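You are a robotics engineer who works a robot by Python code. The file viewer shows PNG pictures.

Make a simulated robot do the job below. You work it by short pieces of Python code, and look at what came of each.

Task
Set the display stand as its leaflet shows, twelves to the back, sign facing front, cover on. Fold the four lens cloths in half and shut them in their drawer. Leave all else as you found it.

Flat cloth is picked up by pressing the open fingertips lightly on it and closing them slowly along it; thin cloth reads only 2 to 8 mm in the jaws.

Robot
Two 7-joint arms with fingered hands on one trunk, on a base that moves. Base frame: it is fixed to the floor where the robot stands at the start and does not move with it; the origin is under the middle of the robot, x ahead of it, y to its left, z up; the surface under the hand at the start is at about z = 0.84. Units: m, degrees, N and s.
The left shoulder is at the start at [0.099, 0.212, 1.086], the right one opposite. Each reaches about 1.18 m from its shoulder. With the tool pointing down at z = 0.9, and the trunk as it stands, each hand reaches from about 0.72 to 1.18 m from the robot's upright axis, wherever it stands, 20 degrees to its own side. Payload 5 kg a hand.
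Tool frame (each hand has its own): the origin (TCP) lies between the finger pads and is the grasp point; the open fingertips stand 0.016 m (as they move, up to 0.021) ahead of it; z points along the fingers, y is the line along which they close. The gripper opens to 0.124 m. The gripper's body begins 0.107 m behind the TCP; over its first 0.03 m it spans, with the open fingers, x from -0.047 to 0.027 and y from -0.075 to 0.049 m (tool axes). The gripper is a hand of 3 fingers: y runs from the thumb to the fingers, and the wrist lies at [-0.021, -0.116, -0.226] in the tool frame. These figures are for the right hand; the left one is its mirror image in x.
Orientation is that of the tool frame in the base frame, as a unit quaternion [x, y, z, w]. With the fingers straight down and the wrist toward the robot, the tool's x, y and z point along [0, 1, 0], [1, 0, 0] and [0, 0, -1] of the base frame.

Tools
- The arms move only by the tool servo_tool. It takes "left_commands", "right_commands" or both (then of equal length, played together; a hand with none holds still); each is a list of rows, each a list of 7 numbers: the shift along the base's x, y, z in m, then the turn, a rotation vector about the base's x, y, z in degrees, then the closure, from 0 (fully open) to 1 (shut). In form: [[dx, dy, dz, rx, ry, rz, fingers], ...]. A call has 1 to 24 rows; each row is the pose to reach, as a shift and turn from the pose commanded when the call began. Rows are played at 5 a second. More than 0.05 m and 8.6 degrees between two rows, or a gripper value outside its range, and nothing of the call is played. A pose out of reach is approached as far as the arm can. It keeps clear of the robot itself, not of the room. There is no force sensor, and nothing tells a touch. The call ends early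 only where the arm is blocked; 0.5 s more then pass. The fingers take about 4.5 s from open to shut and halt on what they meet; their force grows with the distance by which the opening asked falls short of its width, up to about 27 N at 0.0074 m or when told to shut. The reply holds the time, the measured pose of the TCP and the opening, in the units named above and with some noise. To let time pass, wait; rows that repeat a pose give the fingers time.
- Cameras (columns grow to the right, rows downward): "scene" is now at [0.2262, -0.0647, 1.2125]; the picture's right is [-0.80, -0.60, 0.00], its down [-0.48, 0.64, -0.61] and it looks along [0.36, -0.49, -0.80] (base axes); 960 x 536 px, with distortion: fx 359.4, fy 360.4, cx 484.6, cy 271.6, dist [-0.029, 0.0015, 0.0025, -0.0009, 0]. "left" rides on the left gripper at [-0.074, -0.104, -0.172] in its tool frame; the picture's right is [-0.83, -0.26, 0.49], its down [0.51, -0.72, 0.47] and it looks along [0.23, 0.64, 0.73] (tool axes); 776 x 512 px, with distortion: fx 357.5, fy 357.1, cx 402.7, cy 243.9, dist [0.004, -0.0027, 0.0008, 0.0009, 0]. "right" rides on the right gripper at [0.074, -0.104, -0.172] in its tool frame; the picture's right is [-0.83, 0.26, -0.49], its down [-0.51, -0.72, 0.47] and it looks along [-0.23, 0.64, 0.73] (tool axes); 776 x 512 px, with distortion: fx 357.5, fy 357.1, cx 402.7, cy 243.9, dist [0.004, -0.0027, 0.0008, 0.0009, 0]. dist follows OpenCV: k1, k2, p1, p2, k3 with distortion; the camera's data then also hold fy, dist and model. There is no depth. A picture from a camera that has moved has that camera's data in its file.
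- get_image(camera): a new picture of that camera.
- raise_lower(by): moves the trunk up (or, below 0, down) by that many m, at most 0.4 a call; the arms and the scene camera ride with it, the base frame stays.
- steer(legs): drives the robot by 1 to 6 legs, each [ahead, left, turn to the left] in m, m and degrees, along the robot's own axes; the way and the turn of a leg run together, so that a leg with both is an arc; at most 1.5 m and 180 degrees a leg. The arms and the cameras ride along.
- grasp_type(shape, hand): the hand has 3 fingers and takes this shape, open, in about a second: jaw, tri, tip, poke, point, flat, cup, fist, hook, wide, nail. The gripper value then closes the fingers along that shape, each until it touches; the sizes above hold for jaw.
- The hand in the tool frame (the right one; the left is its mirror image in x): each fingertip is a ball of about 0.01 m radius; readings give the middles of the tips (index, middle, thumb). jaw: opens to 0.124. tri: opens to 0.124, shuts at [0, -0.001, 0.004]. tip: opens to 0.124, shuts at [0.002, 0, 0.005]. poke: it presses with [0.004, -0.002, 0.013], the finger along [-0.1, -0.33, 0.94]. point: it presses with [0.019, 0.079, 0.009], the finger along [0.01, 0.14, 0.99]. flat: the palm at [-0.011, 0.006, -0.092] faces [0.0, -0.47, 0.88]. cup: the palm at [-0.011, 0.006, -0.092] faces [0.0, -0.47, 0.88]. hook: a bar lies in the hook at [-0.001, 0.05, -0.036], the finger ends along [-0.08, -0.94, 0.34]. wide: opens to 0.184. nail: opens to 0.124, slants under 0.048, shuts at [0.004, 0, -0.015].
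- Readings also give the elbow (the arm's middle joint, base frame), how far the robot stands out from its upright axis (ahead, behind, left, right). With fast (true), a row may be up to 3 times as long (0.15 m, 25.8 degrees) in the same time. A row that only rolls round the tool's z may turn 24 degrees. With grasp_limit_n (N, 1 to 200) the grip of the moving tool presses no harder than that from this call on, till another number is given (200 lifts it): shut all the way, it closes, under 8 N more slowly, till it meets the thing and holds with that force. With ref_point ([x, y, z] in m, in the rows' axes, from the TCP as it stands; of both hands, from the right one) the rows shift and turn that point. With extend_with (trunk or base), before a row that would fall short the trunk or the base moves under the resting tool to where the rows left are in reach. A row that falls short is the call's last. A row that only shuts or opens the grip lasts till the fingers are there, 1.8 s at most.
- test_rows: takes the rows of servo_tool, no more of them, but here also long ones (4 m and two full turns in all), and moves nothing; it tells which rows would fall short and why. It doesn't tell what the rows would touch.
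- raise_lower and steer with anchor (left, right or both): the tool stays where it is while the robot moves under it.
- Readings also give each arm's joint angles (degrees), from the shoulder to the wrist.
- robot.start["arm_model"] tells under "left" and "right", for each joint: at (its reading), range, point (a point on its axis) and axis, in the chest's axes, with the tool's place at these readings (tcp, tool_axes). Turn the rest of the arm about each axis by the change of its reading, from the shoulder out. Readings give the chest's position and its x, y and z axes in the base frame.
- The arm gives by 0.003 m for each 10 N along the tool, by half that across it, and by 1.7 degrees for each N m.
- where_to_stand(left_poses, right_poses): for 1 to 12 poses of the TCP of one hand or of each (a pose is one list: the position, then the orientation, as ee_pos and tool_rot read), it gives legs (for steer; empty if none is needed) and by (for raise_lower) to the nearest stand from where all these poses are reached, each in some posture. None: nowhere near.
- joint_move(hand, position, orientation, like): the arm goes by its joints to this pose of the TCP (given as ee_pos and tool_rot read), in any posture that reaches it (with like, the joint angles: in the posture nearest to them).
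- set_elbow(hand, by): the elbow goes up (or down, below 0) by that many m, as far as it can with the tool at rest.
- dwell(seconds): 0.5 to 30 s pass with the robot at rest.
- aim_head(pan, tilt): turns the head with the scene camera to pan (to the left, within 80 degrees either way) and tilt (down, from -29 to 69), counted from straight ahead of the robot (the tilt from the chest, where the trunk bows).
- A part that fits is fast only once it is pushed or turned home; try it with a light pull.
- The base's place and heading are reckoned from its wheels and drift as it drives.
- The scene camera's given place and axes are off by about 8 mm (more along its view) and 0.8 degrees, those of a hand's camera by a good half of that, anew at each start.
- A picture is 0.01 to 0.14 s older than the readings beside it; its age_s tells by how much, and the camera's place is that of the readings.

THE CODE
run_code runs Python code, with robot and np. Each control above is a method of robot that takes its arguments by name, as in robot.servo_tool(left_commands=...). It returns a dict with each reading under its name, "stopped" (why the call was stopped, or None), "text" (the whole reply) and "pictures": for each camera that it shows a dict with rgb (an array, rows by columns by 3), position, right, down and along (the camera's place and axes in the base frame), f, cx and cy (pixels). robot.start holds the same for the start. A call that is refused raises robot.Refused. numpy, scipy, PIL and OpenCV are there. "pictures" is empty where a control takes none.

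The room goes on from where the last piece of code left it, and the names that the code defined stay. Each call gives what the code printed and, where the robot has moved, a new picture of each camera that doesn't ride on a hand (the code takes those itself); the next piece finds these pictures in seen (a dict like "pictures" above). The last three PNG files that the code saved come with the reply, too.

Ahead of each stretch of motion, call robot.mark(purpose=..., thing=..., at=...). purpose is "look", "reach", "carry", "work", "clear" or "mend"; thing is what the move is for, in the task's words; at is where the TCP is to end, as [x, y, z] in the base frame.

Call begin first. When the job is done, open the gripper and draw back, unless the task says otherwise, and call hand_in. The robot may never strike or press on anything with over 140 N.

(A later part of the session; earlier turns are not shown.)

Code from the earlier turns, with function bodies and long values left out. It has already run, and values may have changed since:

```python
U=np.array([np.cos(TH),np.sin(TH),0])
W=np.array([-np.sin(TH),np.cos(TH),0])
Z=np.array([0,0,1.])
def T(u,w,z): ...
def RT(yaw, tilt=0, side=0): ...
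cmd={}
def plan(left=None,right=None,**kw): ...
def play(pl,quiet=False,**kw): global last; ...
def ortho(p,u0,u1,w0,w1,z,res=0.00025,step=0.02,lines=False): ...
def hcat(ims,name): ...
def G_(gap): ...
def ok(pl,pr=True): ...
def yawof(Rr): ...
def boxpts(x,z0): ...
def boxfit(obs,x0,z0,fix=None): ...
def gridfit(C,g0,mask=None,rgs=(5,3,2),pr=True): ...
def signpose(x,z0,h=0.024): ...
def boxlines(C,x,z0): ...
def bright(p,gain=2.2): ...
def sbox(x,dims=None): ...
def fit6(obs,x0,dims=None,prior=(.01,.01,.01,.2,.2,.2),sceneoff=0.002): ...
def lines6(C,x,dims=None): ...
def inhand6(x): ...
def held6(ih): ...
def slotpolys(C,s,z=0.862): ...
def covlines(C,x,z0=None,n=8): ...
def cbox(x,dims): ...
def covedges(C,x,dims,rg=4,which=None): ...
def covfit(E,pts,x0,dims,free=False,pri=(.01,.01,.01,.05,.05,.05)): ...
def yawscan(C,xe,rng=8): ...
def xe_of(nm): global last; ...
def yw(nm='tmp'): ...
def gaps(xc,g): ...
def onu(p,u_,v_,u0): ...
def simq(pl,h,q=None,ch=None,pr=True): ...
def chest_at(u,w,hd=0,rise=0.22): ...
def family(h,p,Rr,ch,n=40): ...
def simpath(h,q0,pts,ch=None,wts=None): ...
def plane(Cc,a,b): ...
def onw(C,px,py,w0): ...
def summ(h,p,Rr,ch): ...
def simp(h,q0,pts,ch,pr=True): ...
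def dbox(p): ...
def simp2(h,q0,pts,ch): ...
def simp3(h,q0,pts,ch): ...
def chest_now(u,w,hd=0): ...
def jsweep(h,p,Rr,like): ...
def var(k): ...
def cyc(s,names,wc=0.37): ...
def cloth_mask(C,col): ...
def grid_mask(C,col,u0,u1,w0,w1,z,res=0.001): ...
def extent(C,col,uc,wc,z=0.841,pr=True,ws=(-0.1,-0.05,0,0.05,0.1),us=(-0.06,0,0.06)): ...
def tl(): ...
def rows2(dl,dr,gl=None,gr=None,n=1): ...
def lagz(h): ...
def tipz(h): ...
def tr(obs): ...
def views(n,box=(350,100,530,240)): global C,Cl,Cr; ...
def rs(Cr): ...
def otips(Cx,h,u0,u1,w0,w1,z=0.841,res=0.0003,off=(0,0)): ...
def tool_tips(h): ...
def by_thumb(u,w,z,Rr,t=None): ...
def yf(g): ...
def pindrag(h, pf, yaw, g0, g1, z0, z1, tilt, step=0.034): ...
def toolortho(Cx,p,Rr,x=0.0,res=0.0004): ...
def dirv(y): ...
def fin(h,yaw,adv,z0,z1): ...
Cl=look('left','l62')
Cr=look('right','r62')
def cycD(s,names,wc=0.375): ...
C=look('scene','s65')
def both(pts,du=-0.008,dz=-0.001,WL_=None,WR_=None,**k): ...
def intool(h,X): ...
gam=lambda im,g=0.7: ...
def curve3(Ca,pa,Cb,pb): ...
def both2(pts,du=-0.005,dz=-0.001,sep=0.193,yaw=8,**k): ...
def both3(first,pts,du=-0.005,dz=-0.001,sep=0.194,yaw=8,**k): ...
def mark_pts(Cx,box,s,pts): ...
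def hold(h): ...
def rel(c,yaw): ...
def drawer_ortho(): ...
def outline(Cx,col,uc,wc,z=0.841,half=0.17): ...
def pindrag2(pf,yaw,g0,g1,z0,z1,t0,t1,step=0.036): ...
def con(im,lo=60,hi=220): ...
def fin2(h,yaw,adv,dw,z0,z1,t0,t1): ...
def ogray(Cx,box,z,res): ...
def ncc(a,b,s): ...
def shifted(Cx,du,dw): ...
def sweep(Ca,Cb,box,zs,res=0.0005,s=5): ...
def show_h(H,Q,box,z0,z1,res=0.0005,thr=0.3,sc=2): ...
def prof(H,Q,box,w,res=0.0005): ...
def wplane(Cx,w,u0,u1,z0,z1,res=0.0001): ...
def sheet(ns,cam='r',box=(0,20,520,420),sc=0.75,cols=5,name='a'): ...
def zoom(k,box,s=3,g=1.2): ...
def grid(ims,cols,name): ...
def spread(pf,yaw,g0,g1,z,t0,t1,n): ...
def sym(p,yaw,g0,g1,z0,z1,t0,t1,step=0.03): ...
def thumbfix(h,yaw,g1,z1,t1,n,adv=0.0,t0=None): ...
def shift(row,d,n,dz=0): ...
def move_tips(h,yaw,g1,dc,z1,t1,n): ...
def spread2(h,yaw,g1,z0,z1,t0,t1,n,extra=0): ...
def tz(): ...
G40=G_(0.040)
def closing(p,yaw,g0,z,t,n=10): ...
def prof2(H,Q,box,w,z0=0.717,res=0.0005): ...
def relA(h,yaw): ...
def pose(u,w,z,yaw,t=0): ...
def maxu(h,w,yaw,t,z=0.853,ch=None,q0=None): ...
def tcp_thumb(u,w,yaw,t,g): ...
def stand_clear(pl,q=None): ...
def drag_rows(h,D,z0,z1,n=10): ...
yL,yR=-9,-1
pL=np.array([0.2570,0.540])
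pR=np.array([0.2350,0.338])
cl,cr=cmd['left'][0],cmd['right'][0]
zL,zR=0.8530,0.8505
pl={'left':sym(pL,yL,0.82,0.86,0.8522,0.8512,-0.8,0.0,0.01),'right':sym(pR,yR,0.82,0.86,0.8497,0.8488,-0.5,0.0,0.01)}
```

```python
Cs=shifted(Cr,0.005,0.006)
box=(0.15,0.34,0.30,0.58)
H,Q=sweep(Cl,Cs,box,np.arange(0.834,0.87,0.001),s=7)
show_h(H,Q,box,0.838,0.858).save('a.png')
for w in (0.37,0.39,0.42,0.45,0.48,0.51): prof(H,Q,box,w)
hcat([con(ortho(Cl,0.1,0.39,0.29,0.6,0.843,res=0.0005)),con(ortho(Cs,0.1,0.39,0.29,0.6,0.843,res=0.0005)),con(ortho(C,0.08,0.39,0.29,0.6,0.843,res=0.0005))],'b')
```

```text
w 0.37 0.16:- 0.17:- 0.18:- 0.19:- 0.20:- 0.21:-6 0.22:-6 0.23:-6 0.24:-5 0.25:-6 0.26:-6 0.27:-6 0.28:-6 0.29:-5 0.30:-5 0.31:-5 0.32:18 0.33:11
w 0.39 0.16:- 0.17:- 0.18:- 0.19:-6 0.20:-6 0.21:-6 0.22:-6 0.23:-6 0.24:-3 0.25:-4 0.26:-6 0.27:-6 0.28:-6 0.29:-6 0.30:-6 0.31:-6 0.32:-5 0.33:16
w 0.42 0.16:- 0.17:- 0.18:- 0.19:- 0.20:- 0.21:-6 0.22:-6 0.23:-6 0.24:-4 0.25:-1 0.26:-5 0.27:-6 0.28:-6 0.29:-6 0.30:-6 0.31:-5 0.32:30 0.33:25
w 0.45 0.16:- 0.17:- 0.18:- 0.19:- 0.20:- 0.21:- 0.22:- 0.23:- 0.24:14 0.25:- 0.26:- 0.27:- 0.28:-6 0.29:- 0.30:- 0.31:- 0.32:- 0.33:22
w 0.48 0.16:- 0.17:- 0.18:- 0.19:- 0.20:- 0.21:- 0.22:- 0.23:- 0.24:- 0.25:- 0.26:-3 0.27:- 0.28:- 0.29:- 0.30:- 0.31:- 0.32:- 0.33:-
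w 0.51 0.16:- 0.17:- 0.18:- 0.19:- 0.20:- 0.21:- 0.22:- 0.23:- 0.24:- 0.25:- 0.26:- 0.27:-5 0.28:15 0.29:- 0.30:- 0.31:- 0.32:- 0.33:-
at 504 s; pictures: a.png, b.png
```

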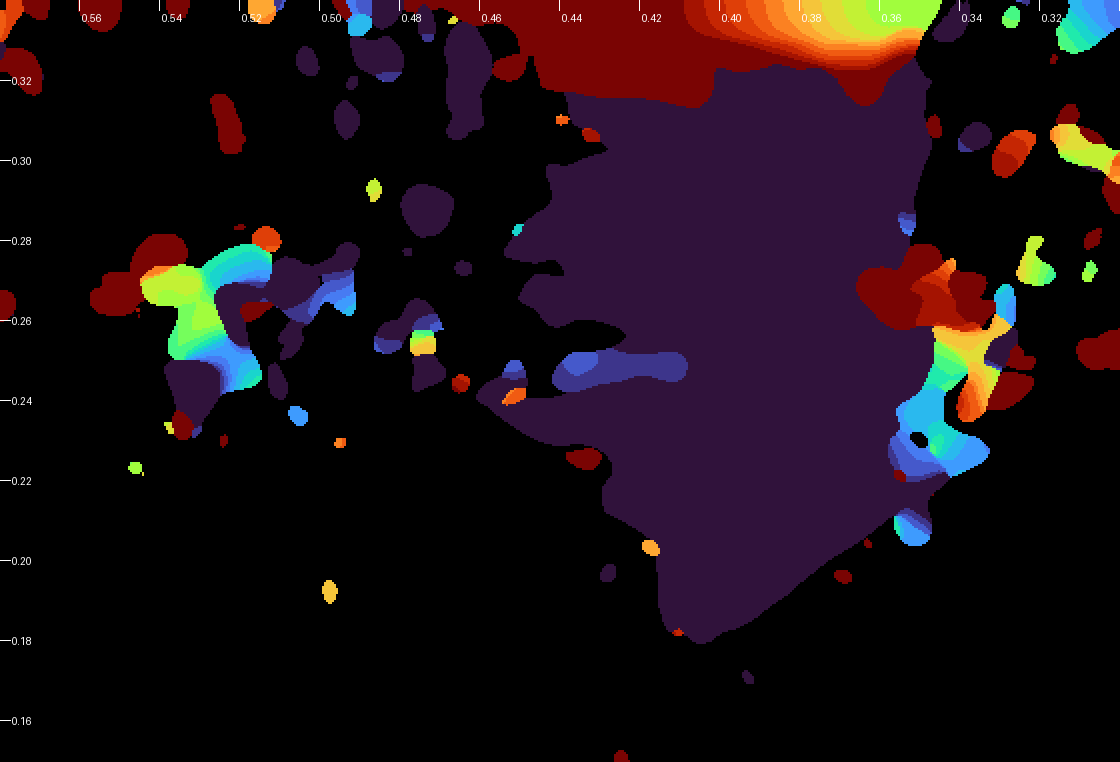

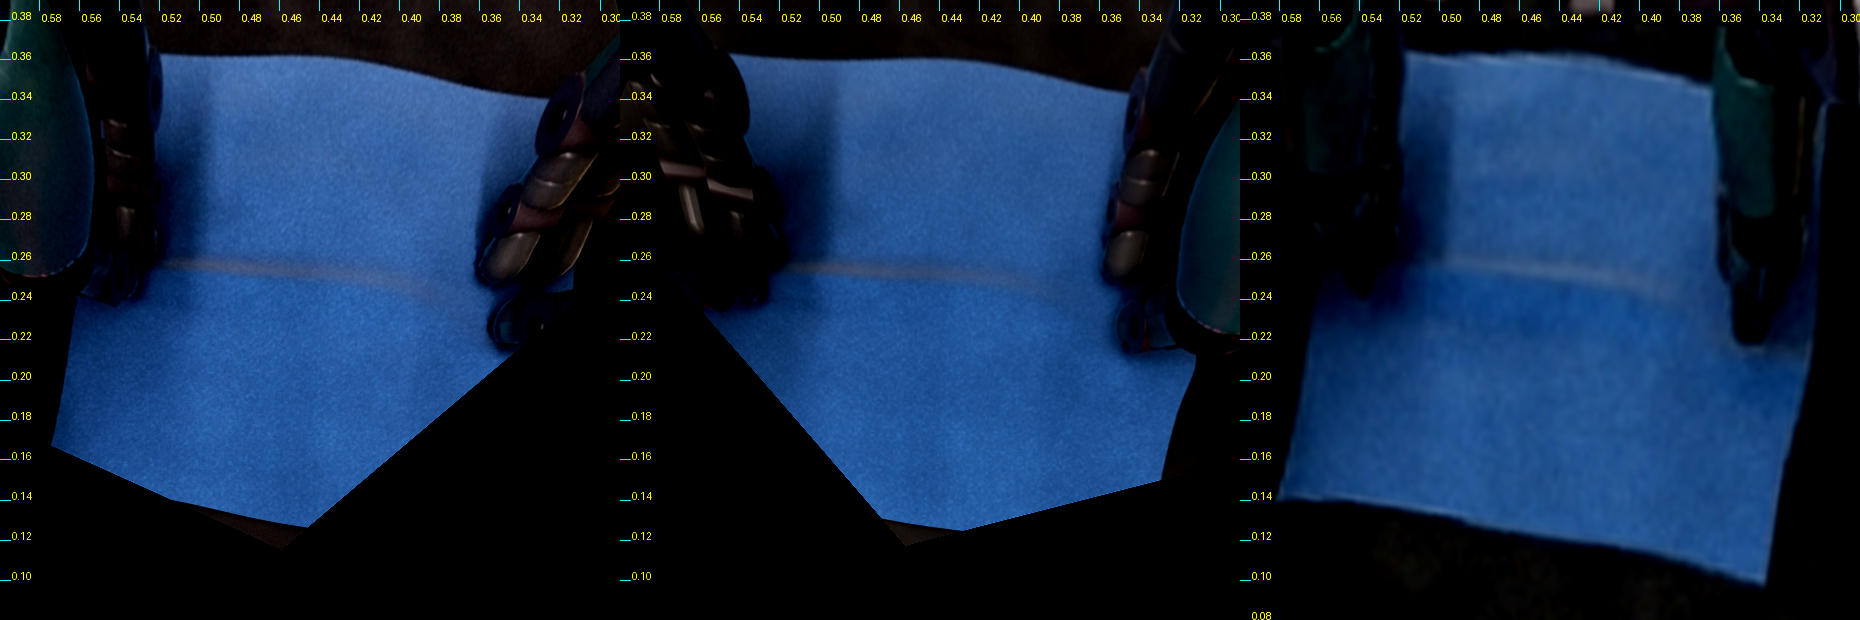

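```python
gL,gR=G_(0.035),G_(0.046); print(yf(gL),yf(gR))
yL,yR=-10,-4
pL0,pR0=pL,pR
pL=np.array([0.2530,0.541]); pR=np.array([0.2165,0.340])
zL,zR=0.8530,0.8502
L=[(T(*pL0,0.8595),RT(-9,-0.5),0.85),(T(*(pL0+pL)/2,0.862),RT(yL,-0.8),0.80),(T(*pL,0.862),RT(yL,-0.8),0.76),(T(*pL,0.861),RT(yL,-0.8),gL),(T(*pL,0.860),RT(yL,-0.8),gL),(T(*pL,0.857),RT(yL,-0.8),gL),(T(*pL,zL),RT(yL,-0.8),gL),(T(*pL,zL),RT(yL,-0.8),gL)]
Rr=[(T(*pR0,0.858),RT(-1,-0.3),0.85),(T(*(0.7*pR0+0.3*pR),0.862),RT(-2,-0.3),0.805),(T(*(0.35*pR0+0.65*pR),0.863),RT(-3,-0.3),0.76),(T(*pR,0.862),RT(yR,-0.3),0.715),(T(*pR,0.860),RT(yR,-0.3),0.67),(T(*pR,0.857),RT(yR,-0.3),gR),(T(*pR,0.853),RT(yR,-0.3),gR),(T(*pR,zR),RT(yR,-0.3),gR)]
pl={'left':L,'right':Rr}; assert ok(pl)
robot.mark(purpose='reach',thing='blue lens cloth',at=[float(x) for x in L[-1][0]])
play(pl,quiet=True); tz()
views(117,(340,40,600,220))
Cs=shifted(Cr,0.005,0.006)
hcat([con(otips(Cl,'left',0.1,0.39,0.29,0.6,0.843,res=0.0005)),con(otips(Cr,'right',0.1,0.39,0.29,0.6,0.843,res=0.0005)),con(ortho(C,0.08,0.39,0.29,0.6,0.843,res=0.0005))],'b')
extent(C,'blue',0.24,0.441,ws=(-0.11,-0.097,-0.05,0,0.05,0.085,0.097),us=(-0.03,0,0.03));
```

```text
0.027558840011207623 0.03218198374894929
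left lag [-0.6  1.2  2.2] z 0.8552 gap 0.0349 h I,M,T [10.1 10.4 13. ] toolz [4.8 4.5 2.5] tooly [ 27.1  27.2 -27.2] u [0.2774 0.2818 0.2255]
right lag [-0.2 -0.2  3. ] z 0.8532 gap 0.0446 h I,M,T [ 8.2  8.7 10.4] toolz [4.9 4.4 2.9] tooly [ 32.5  32.7 -32.7] u [0.2493 0.2477 0.1836]
  u front/back at w [0.331 0.344 0.391 0.441 0.491 0.526 0.538] [[0.1395, 0.1865], [0.0985, 0.1815], [0.1155, 0.3575], [0.1225, 0.3675], [0.1305, 0.3675], [0.1385, 0.2625], [0.1405, 0.2215]] 
  w right/left [[0.3565, 0.5675], [0.3555, 0.5305], [0.3595, 0.5105]]
at 506 s; pictures: scene, a.png, b.png
```

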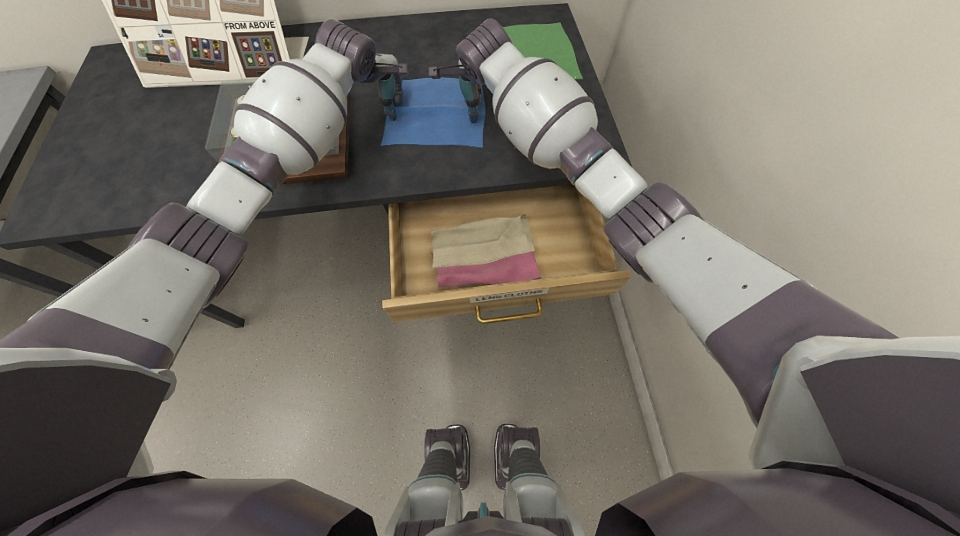

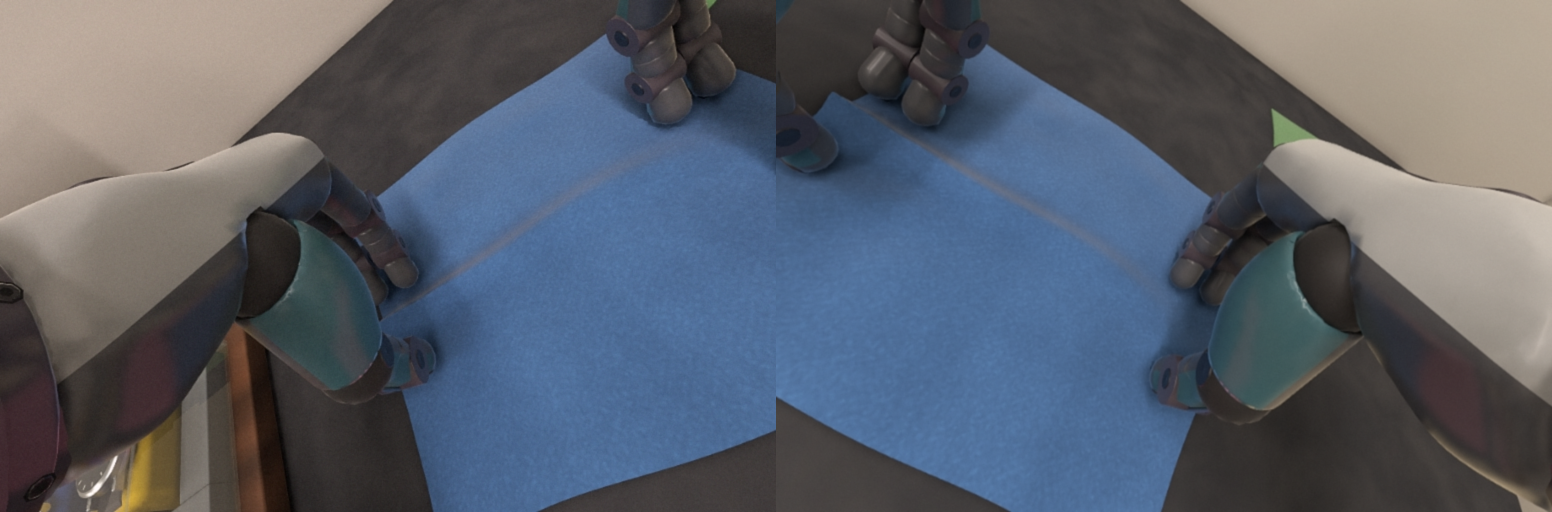

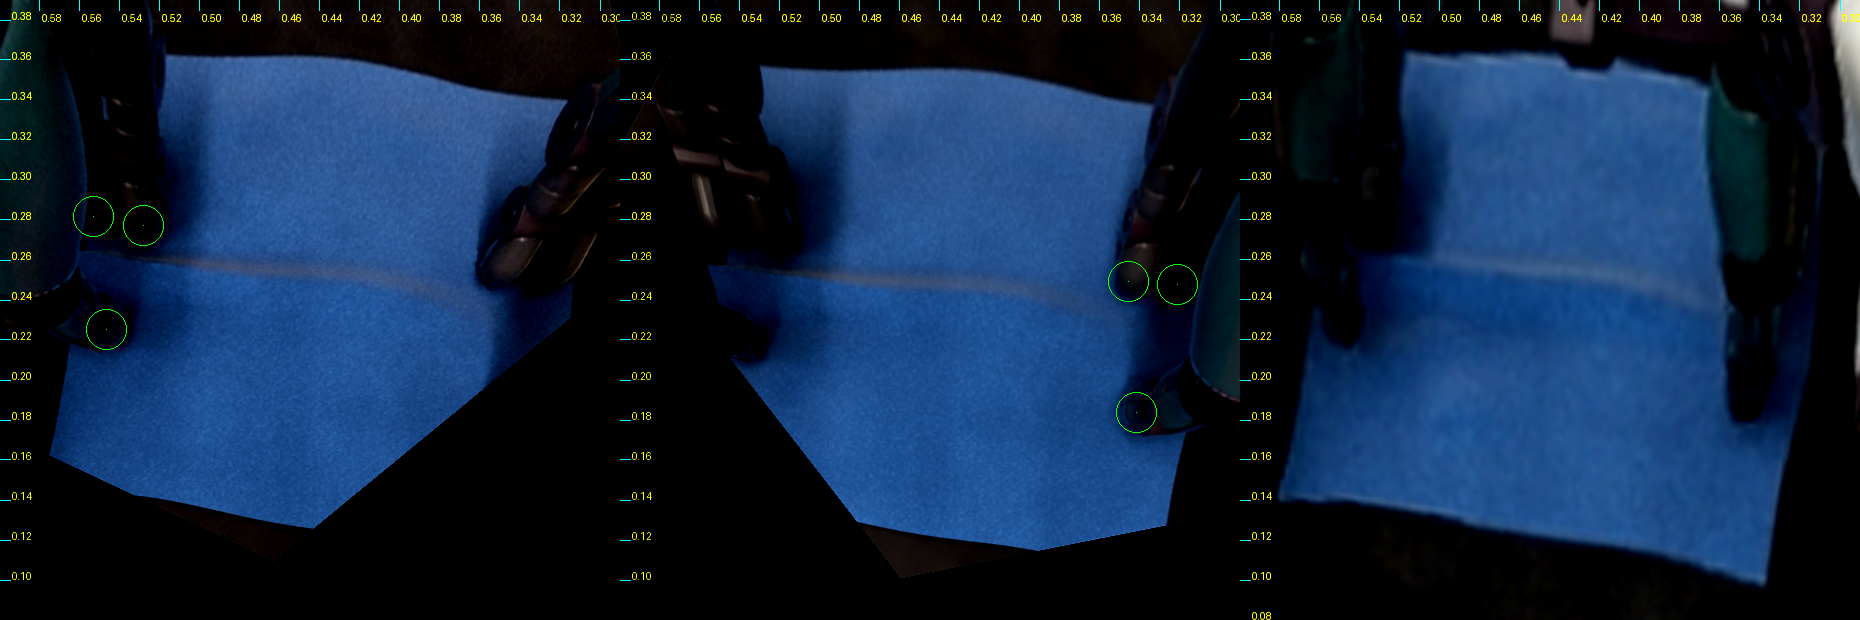

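```python
zL,zR=0.8526,0.8496
pl={'left':[(T(*pL,zL),RT(yL,0.6),gL)]*5+sym(pL,yL,gL,0.84,zL,zL-0.0004,0.6,0.9,0.024),'right':[(T(*pR,zR),RT(yR,0.6),gR)]+sym(pR,yR,gR,0.84,zR,zR-0.0006,0.6,1.0,0.0233)}
print(len(pl['left']),len(pl['right']))
n=min(len(pl['left']),len(pl['right'])); pl={h:v[-n:] for h,v in pl.items()}
play(pl,quiet=True); tz()
views(118,(340,40,600,220))
grid([zoom('r118',(0,30,280,240),3,1.5),zoom('l118',(496,10,776,220),3,1.5)],2,'b')
extent(C,'blue',0.24,0.441,ws=(-0.11,-0.097,-0.05,0,0.05,0.085,0.097),us=(-0.03,0,0.03));
```

```text
10 10
left lag [-1.3  1.1  1.1] z 0.8533 gap 0.0187 h I,M,T [11.2 10.3 13.6] toolz [ 2.2  3.2 -0.4] tooly [12.3 17.6 -8.7] u [0.2624 0.2718 0.243 ]
right lag [0.3 0.4 4.3] z 0.8533 gap 0.0191 h I,M,T [ 9.1  9.5 10.3] toolz [4.6 4.1 2.6] tooly [ 19.9  19.4 -19. ] u [0.2373 0.235  0.1978]
  u front/back at w [0.331 0.344 0.391 0.441 0.491 0.526 0.538] [[0.1575, 0.1935], [0.1115, 0.1955], [0.1245, 0.3565], [0.1325, 0.3585], [0.1395, 0.3595], [0.1485, 0.2315], [0.1505, 0.2285]] 
  w right/left [[0.3565, 0.5695], [0.3585, 0.5125], [0.3605, 0.5085]]
at 509 s; pictures: scene, a.png, b.png
```

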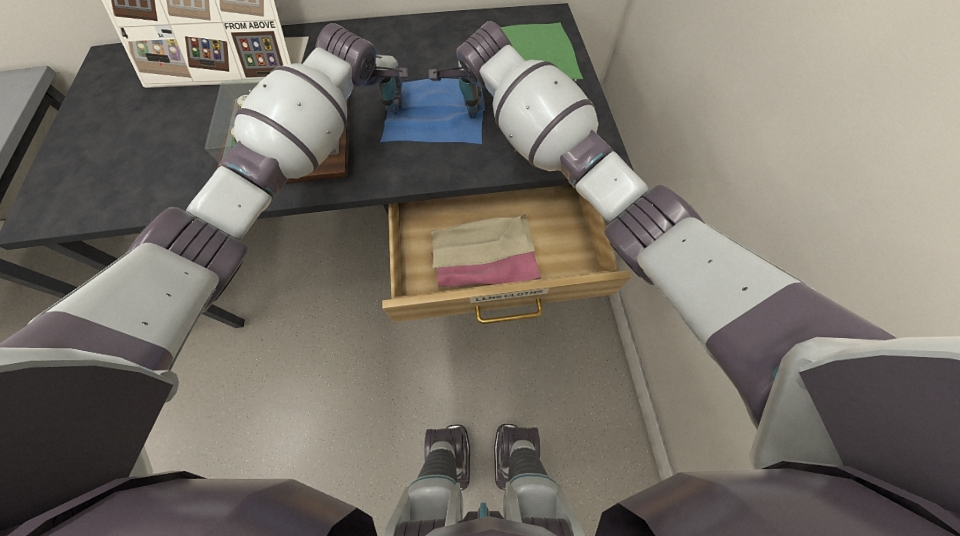

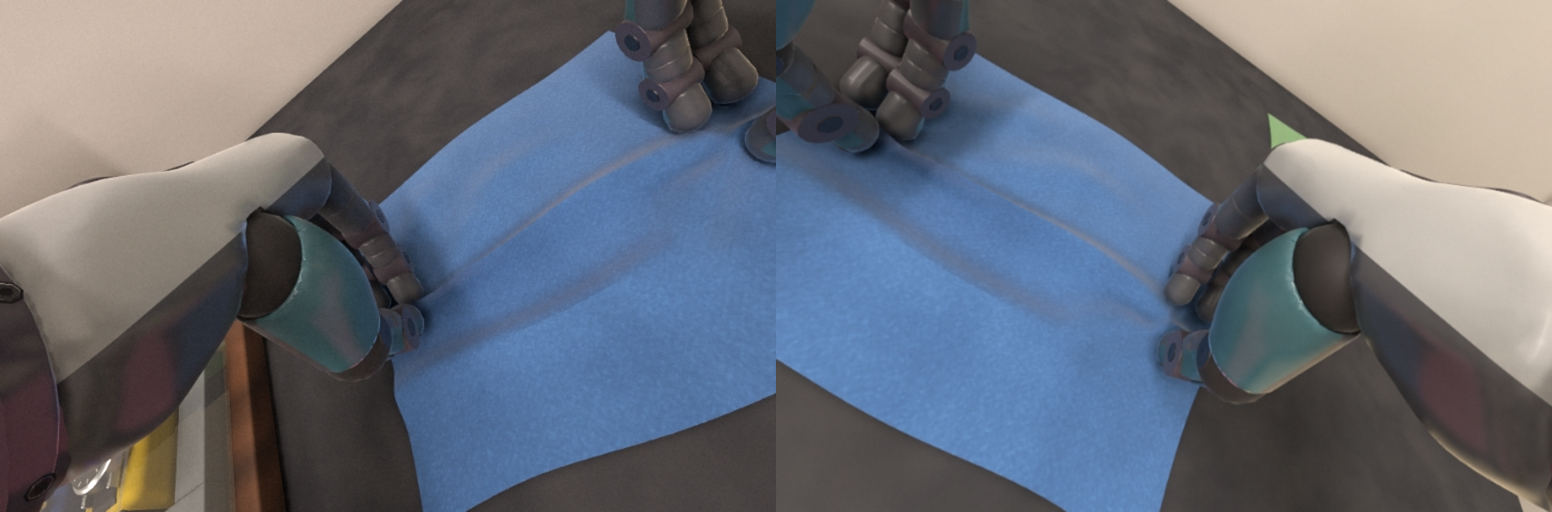

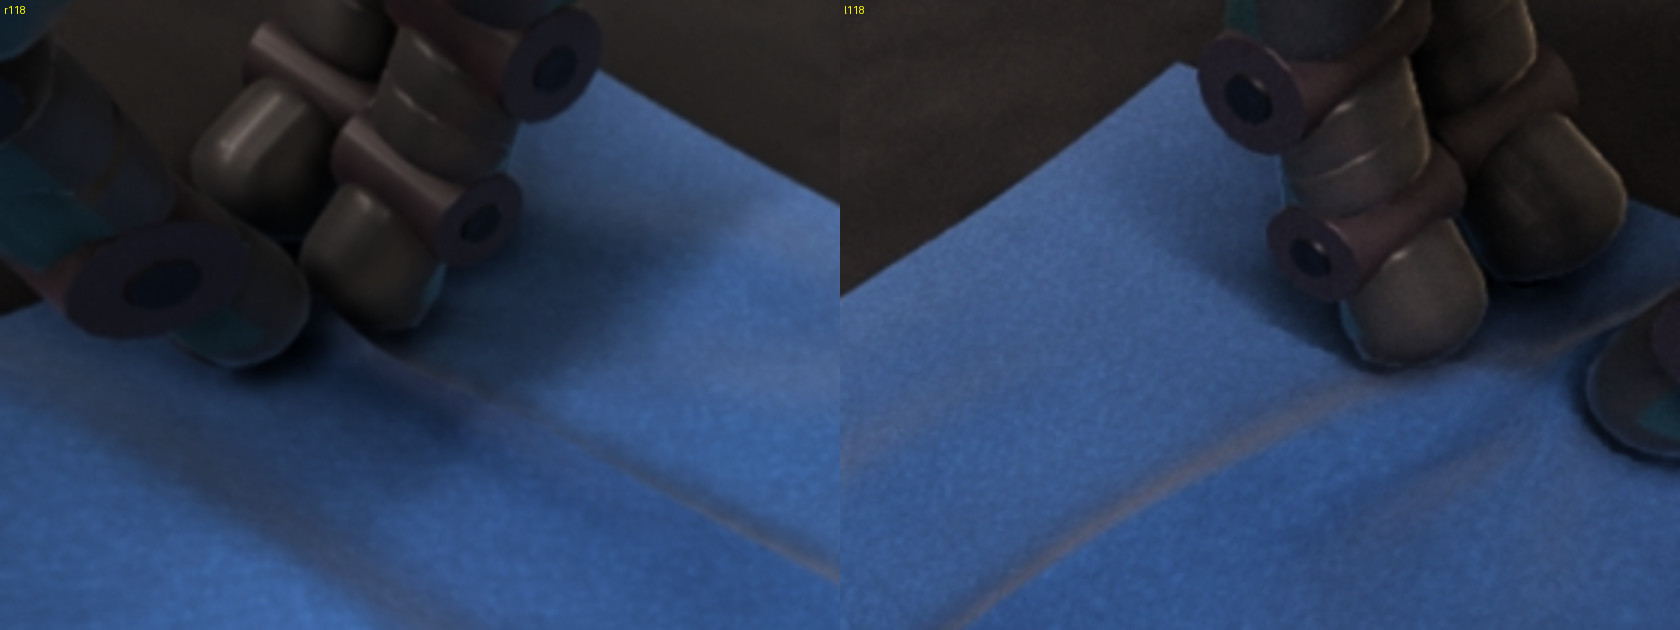

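```python
g2=G_(0.036)
Rr=[(T(*pR,0.8488),RT(yR,0.6),g) for g in (0.865,0.89,0.915,0.94)]+[(T(*pR,0.8555),RT(yR,-1.5),0.92)]+[(T(*pR,0.8565),RT(yR,-2),g) for g in (0.87,0.825,0.78,0.745,g2)]
L=[(T(*pL,0.8522),RT(yL,0.9),0.84)]*4+[(T(*pL,0.858),RT(yL,-1),0.82)]+[(T(*pL,0.8588),RT(yL,-1.5),g) for g in (0.79,0.76,0.73,g2,g2)]
pl={'left':L,'right':Rr}
robot.mark(purpose='reach',thing='blue lens cloth',at=[float(x) for x in L[-1][0]])
play(pl,quiet=True); tz()
views(119,(340,40,600,220))
grid([zoom('r119',(0,30,280,240),3,1.5),zoom('l119',(496,10,776,220),3,1.5)],2,'b')
hcat([con(otips(Cl,'left',0.1,0.39,0.29,0.6,0.855,res=0.0005)),con(otips(Cr,'right',0.1,0.39,0.29,0.6,0.855,res=0.0005)),con(ortho(C,0.08,0.39,0.29,0.6,0.843,res=0.0005))],'c')
extent(C,'blue',0.24,0.441,ws=(-0.11,-0.097,-0.05,0,0.05,0.085,0.097),us=(-0.03,0,0.03));
```

```text
left lag [-0.6  1.2  0.6] z 0.8594 gap 0.0346 h I,M,T [13.8 13.4 16.2] toolz [5.  5.3 3.9] tooly [ 27.5  28.  -29.5] u [0.2776 0.2826 0.2231]
right lag [-0.4  0.2  1.5] z 0.8580 gap 0.0367 h I,M,T [12.2 12.4 16.1] toolz [4.8 4.6 2.9] tooly [ 27.7  29.  -28.7] u [0.2441 0.2437 0.1873]
  u front/back at w [0.331 0.344 0.391 0.441 0.491 0.526 0.538] [[0.1575, 0.1795], [0.1215, 0.1925], [0.1285, 0.3525], [0.1325, 0.3615], [0.1395, 0.3595], [0.1485, 0.2615], [0.1505, 0.2215]] 
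  w right/left [[0.3565, 0.5695], [0.3555, 0.5285], [0.3595, 0.5165]]
at 513 s; pictures: scene, a.png, b.png, c.png
```

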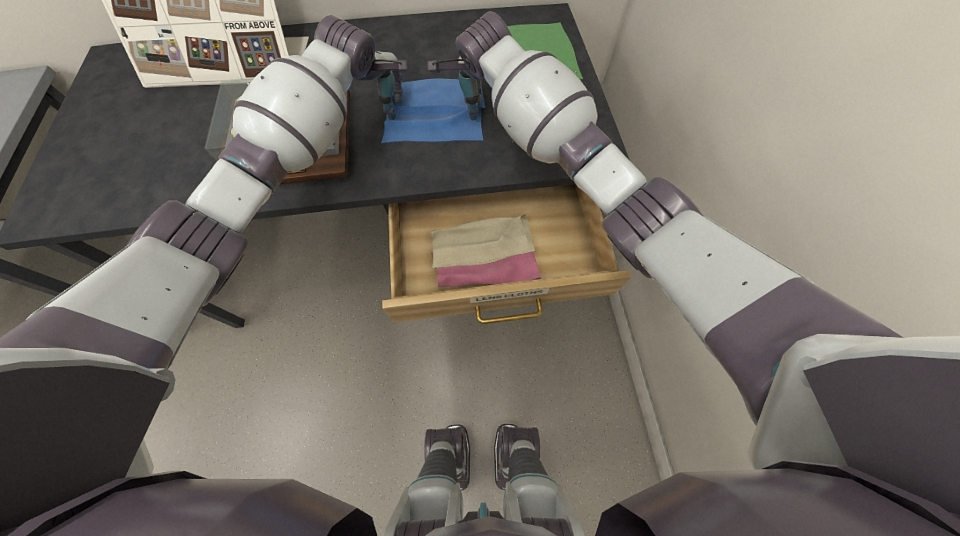

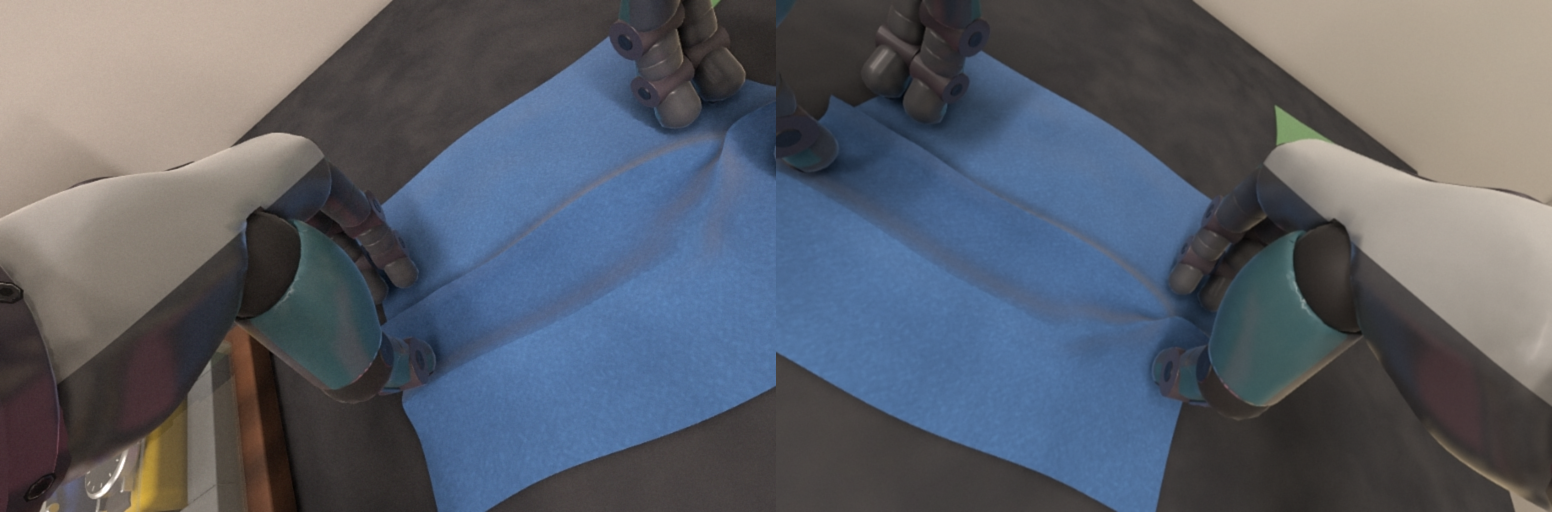

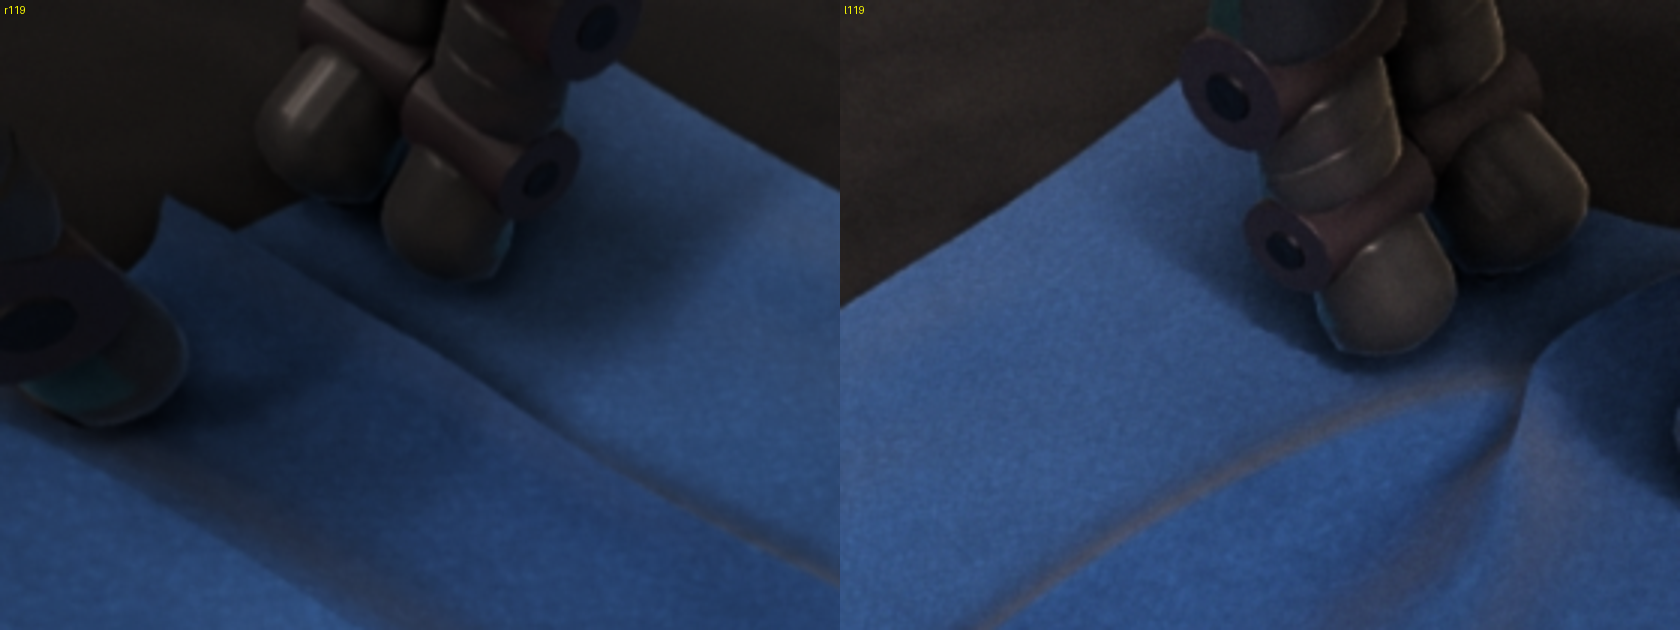

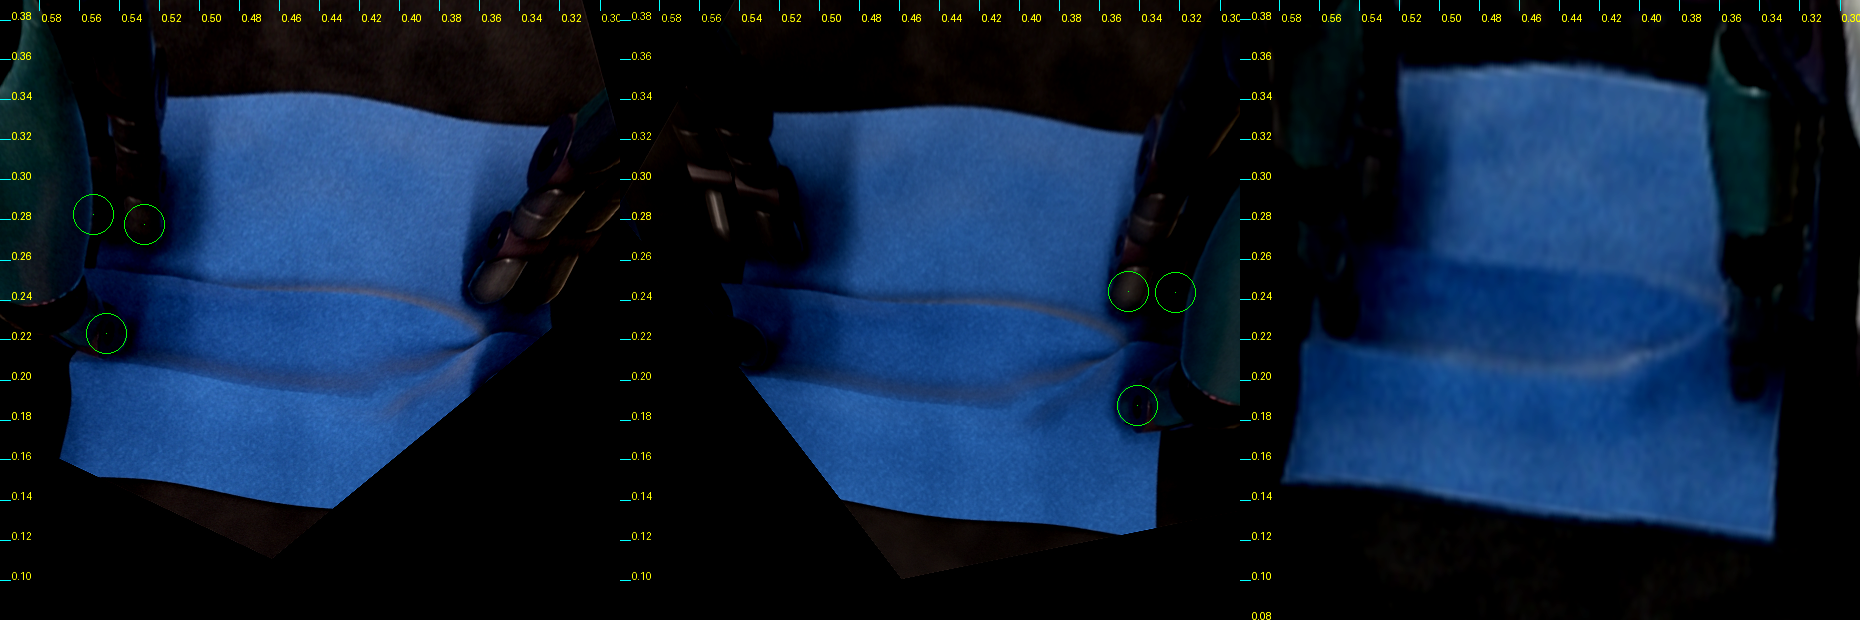

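```python
gL=G_(0.052); gR=g2
pL=np.array([0.2495,0.5415]); pR=np.array([0.2165,0.340])
zL,zR=0.8533,0.8503
def close2(p,yaw,g0,z,t,n1,lift=0.002):
    out=[(T(*p,z),RT(yaw,t),g0+(0.79-g0)*i/n1) for i in range(1,n1+1)]
    for i,g in enumerate((0.82,0.85,0.88,0.91,0.94,0.97,1.0,1.0,1.0)):
        out.append((T(*p,z+lift*min(1,(i+1)/4)),RT(yaw,t),g))
    return out
L=[(T(0.252,0.541,0.859),RT(yL,-1),0.67),(T(0.2505,0.5415,0.859),RT(yL,-0.5),0.625),(T(*pL,0.858),RT(yL,-0.3),gL),(T(*pL,0.855),RT(yL,-0.3),gL),(T(*pL,zL),RT(yL,-0.3),gL),(T(*pL,zL),RT(yL,-0.3),gL)]+close2(pL,yL,gL,zL,-0.3,7)
Rr=[(T(*pR,z),RT(yR,t),gR) for z,t in ((0.8565,-1.5),(0.856,-1),(0.855,-0.5),(0.853,0),(0.8515,0),(zR,0))]+close2(pR,yR,gR,zR,0,7)
pl={'left':L,'right':Rr}; print(len(L))
robot.mark(purpose='reach',thing='blue lens cloth',at=[float(x) for x in L[-1][0]])
play(pl,quiet=True,grasp_limit_n=16); tz()
views(120,(340,40,600,220))
pl=rows2(0.03*Z,0.03*Z+0.002*W,n=4)
robot.mark(purpose='carry',thing='blue lens cloth',at=[float(x) for x in pl['left'][-1][0]])
play(pl,quiet=True); tz()
views(121,(340,40,600,220))
grid([zoom('r120',(0,30,280,240),3,1.6),zoom('l120',(496,10,776,220),3,1.6),zoom('r121',(0,30,280,240),3,1.6),zoom('l121',(496,10,776,220),3,1.6)],2,'b')
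```

```text
22
left lag [-0.6  1.   1.1] z 0.8564 gap 0.0108 h I,M,T [11.9 12.6 15.1] toolz [4.4 3.8 1.3] tooly [13.1 11.9 -5.9] u [0.2602 0.2633 0.2428]
right lag [-0.8  0.1  1.7] z 0.8540 gap 0.0104 h I,M,T [10.  11.  12.2] toolz [4.  3.  1.8] tooly [13.4 11.6 -9.8] u [0.2297 0.2262 0.2059]
left lag [-0.6  1.3  0.7] z 0.8860 gap 0.0086 h I,M,T [41.2 42.6 44.4] toolz [4.7 3.3 1.6] tooly [12.9 11.4 -4.8] u [0.2603 0.2627 0.244 ]
right lag [-0.4  0.2  0.9] z 0.8832 gap 0.0083 h I,M,T [39.2 38.8 40.7] toolz [4.  4.4 2.5] tooly [10.  13.  -8.5] u [0.2268 0.228  0.2076]
at 520 s; pictures: scene, a.png, b.png
```

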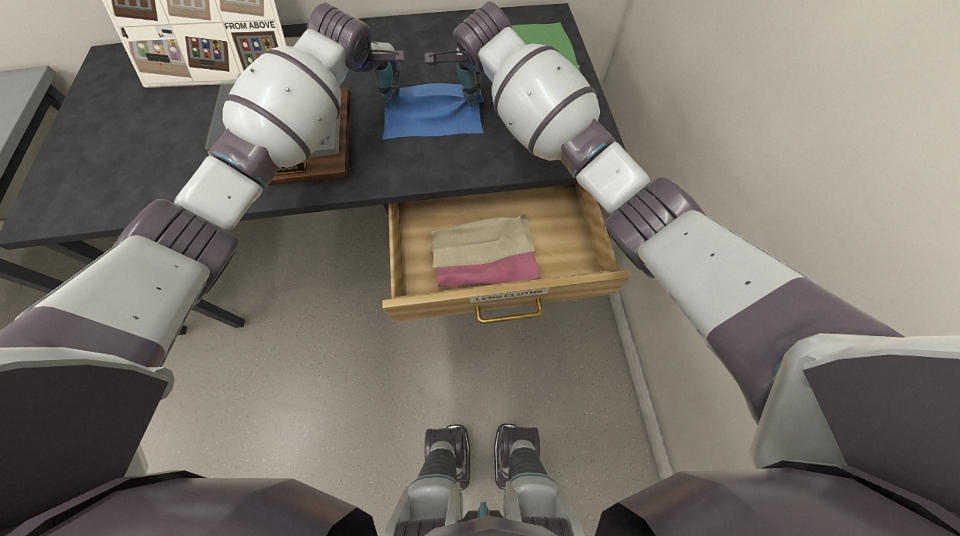

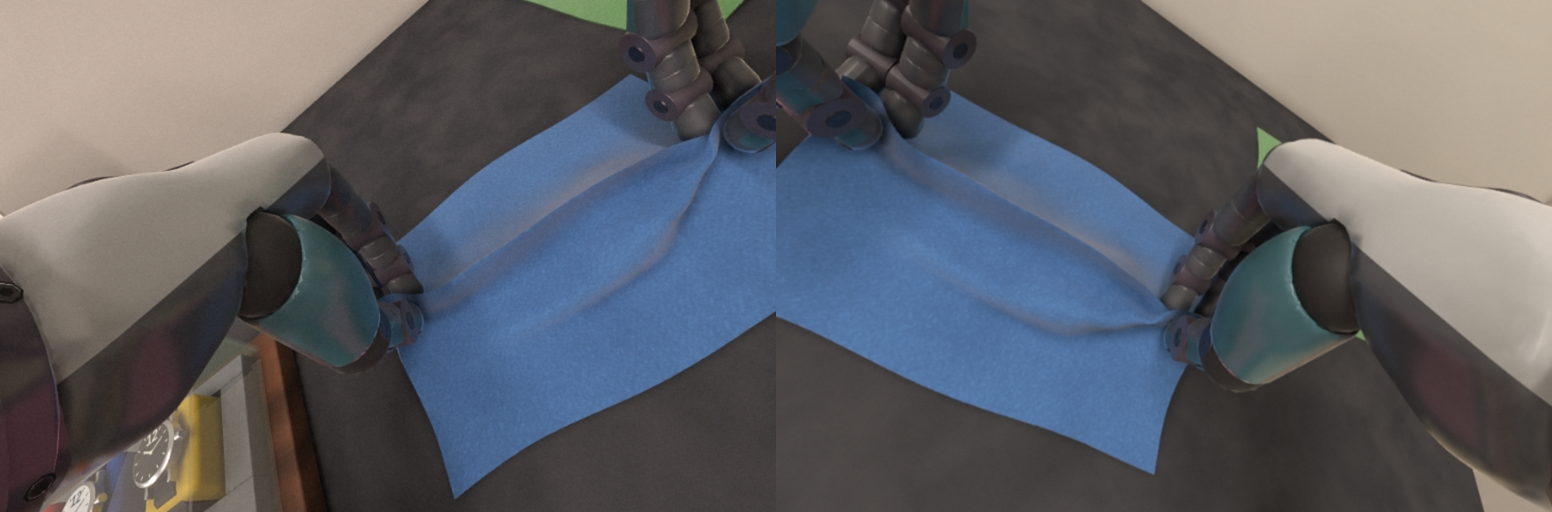

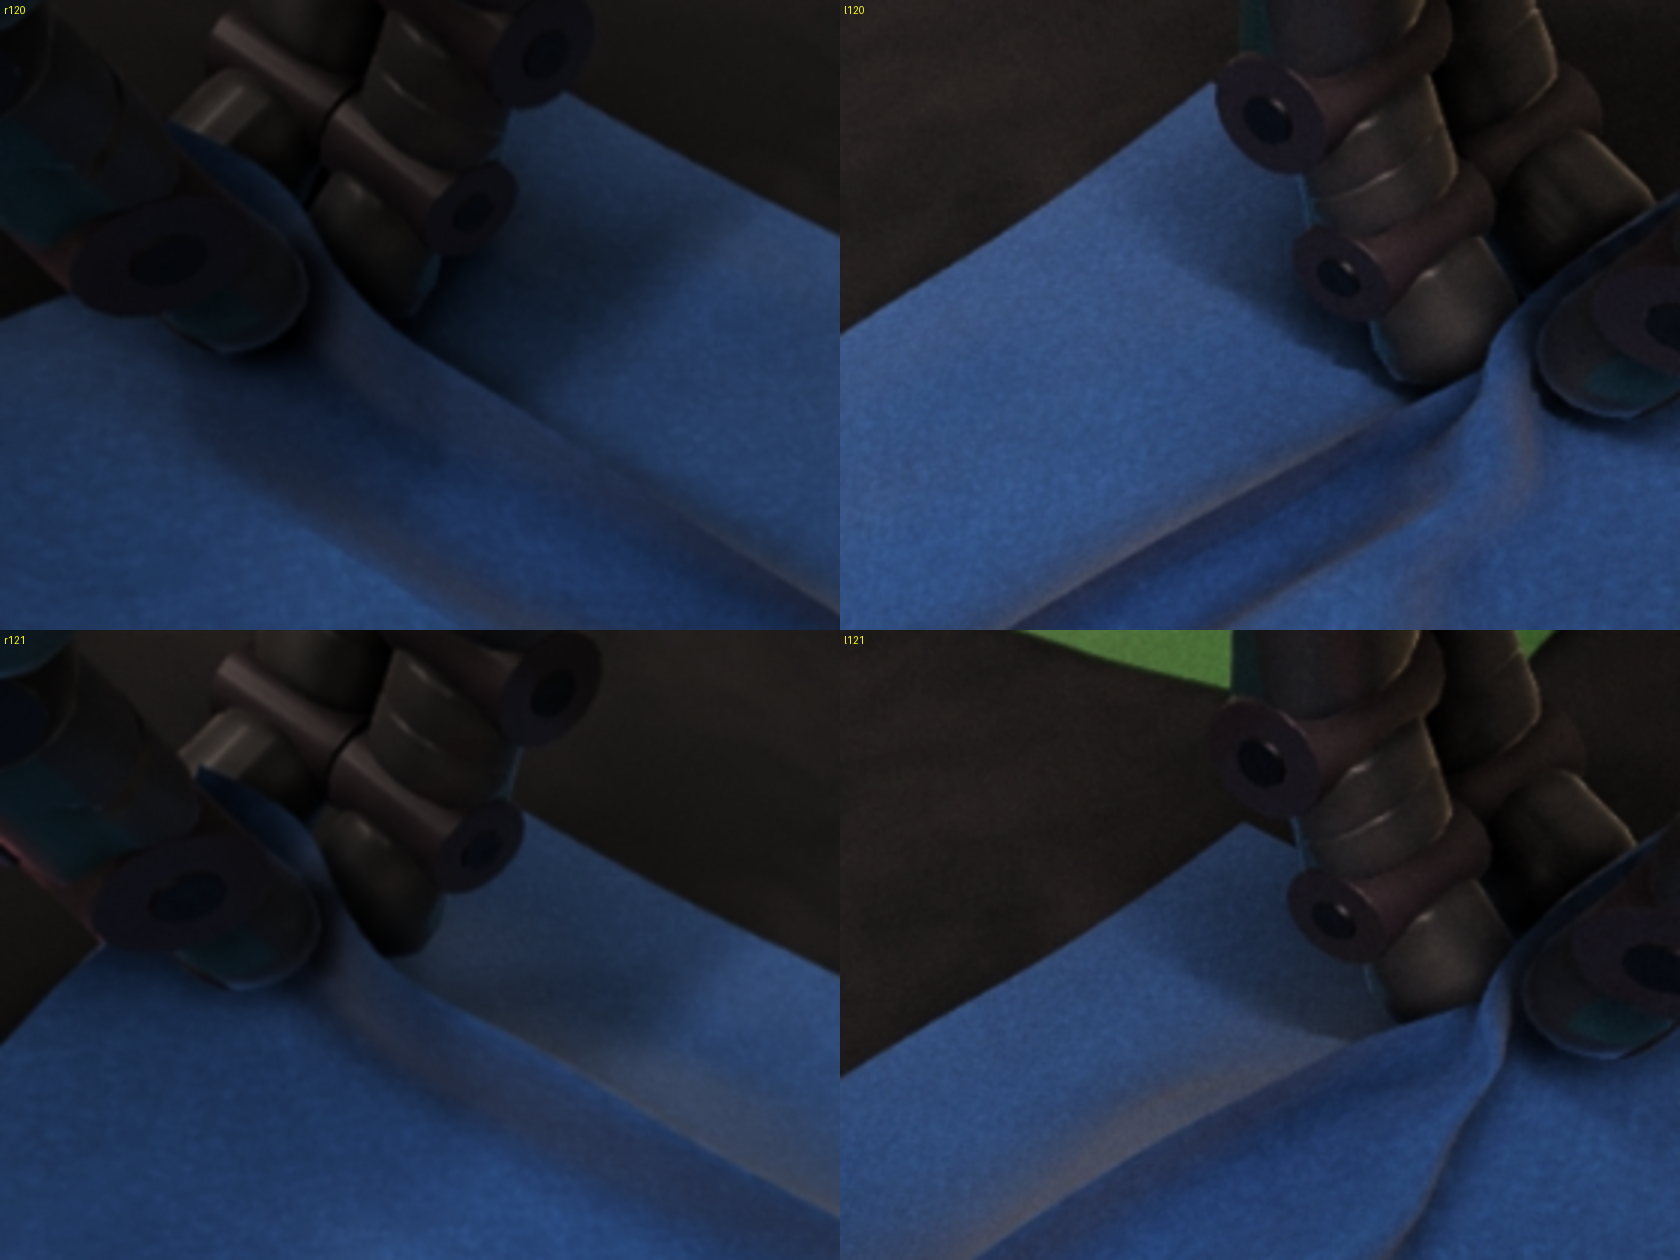

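```python
L=[dict(p=T(0.243,0.540,0.918),v=0.02),dict(p=T(0.20,0.533,0.968),R=RT(-9,0),v=0.028),dict(p=T(-0.01,0.487,0.975),R=RT(-6,3),v=0.036),dict(p=T(-0.085,0.471,0.94),R=RT(-5,7),v=0.03),dict(p=T(-0.10,0.468,0.885),R=RT(-5,12),v=0.022)]
Rr=[dict(p=T(0.211,0.340,0.916),v=0.02),dict(p=T(0.173,0.332,0.967),R=RT(-2,0),v=0.027),dict(p=T(-0.02,0.285,0.974),R=RT(4,3),v=0.0335),dict(p=T(-0.09,0.268,0.939),R=RT(6,7),v=0.0285),dict(p=T(-0.105,0.265,0.884),R=RT(6,12),v=0.022)]
pl=plan(L,Rr,smooth=1.2)
print(len(pl['left']),ok(pl),min(stand_clear(pl)[0]))
for h in pl: o=simq(pl,h,pr=False); print(h,min(x[1][1] for x in o), max(x[0][3] for x in o), max(x[2] for x in o))
sep=np.array([np.linalg.norm(a[0]-(b[0]+0.005*U+0.007*W)) for a,b in zip(pl['left'],pl['right'])]); print(sep.round(4), np.linalg.norm(cmd['left'][0]-cmd['right'][0]-0.005*U-0.007*W))
assert ok(pl) and sep.max()<0.1975
robot.mark(purpose='carry',thing='blue lens cloth',at=[float(x) for x in pl['left'][-1][0]])
play(pl,quiet=True); tz()
views(122,(400,130,600,300))
```

```text
18 True 0.076
left 0.8115 131.09115738933977 0.0001685939739274051
right -0.0669 127.8974862079219 0.00014715574784828002
[0.1946 0.1947 0.1947 0.1948 0.1948 0.1947 0.1947 0.1947 0.1948 0.1949
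 0.195  0.1953 0.1956 0.1959 0.196  0.196  0.196  0.196 ] 0.19454883705640597
left lag [0.  1.3 0.5] z 0.8855 gap 0.0086 h I,M,T [43.5 44.6 42.9] toolz [4.7 3.3 1.6] tooly [12.9 11.4 -4.8] u [-0.0872 -0.0869 -0.1045]
right lag [0.4 0.7 1.1] z 0.8851 gap 0.0083 h I,M,T [43.2 43.6 40.9] toolz [4.  4.4 2.5] tooly [10.  13.  -8.5] u [-0.095  -0.0894 -0.1123]
at 524 s; pictures: scene, a.png, b.png
```

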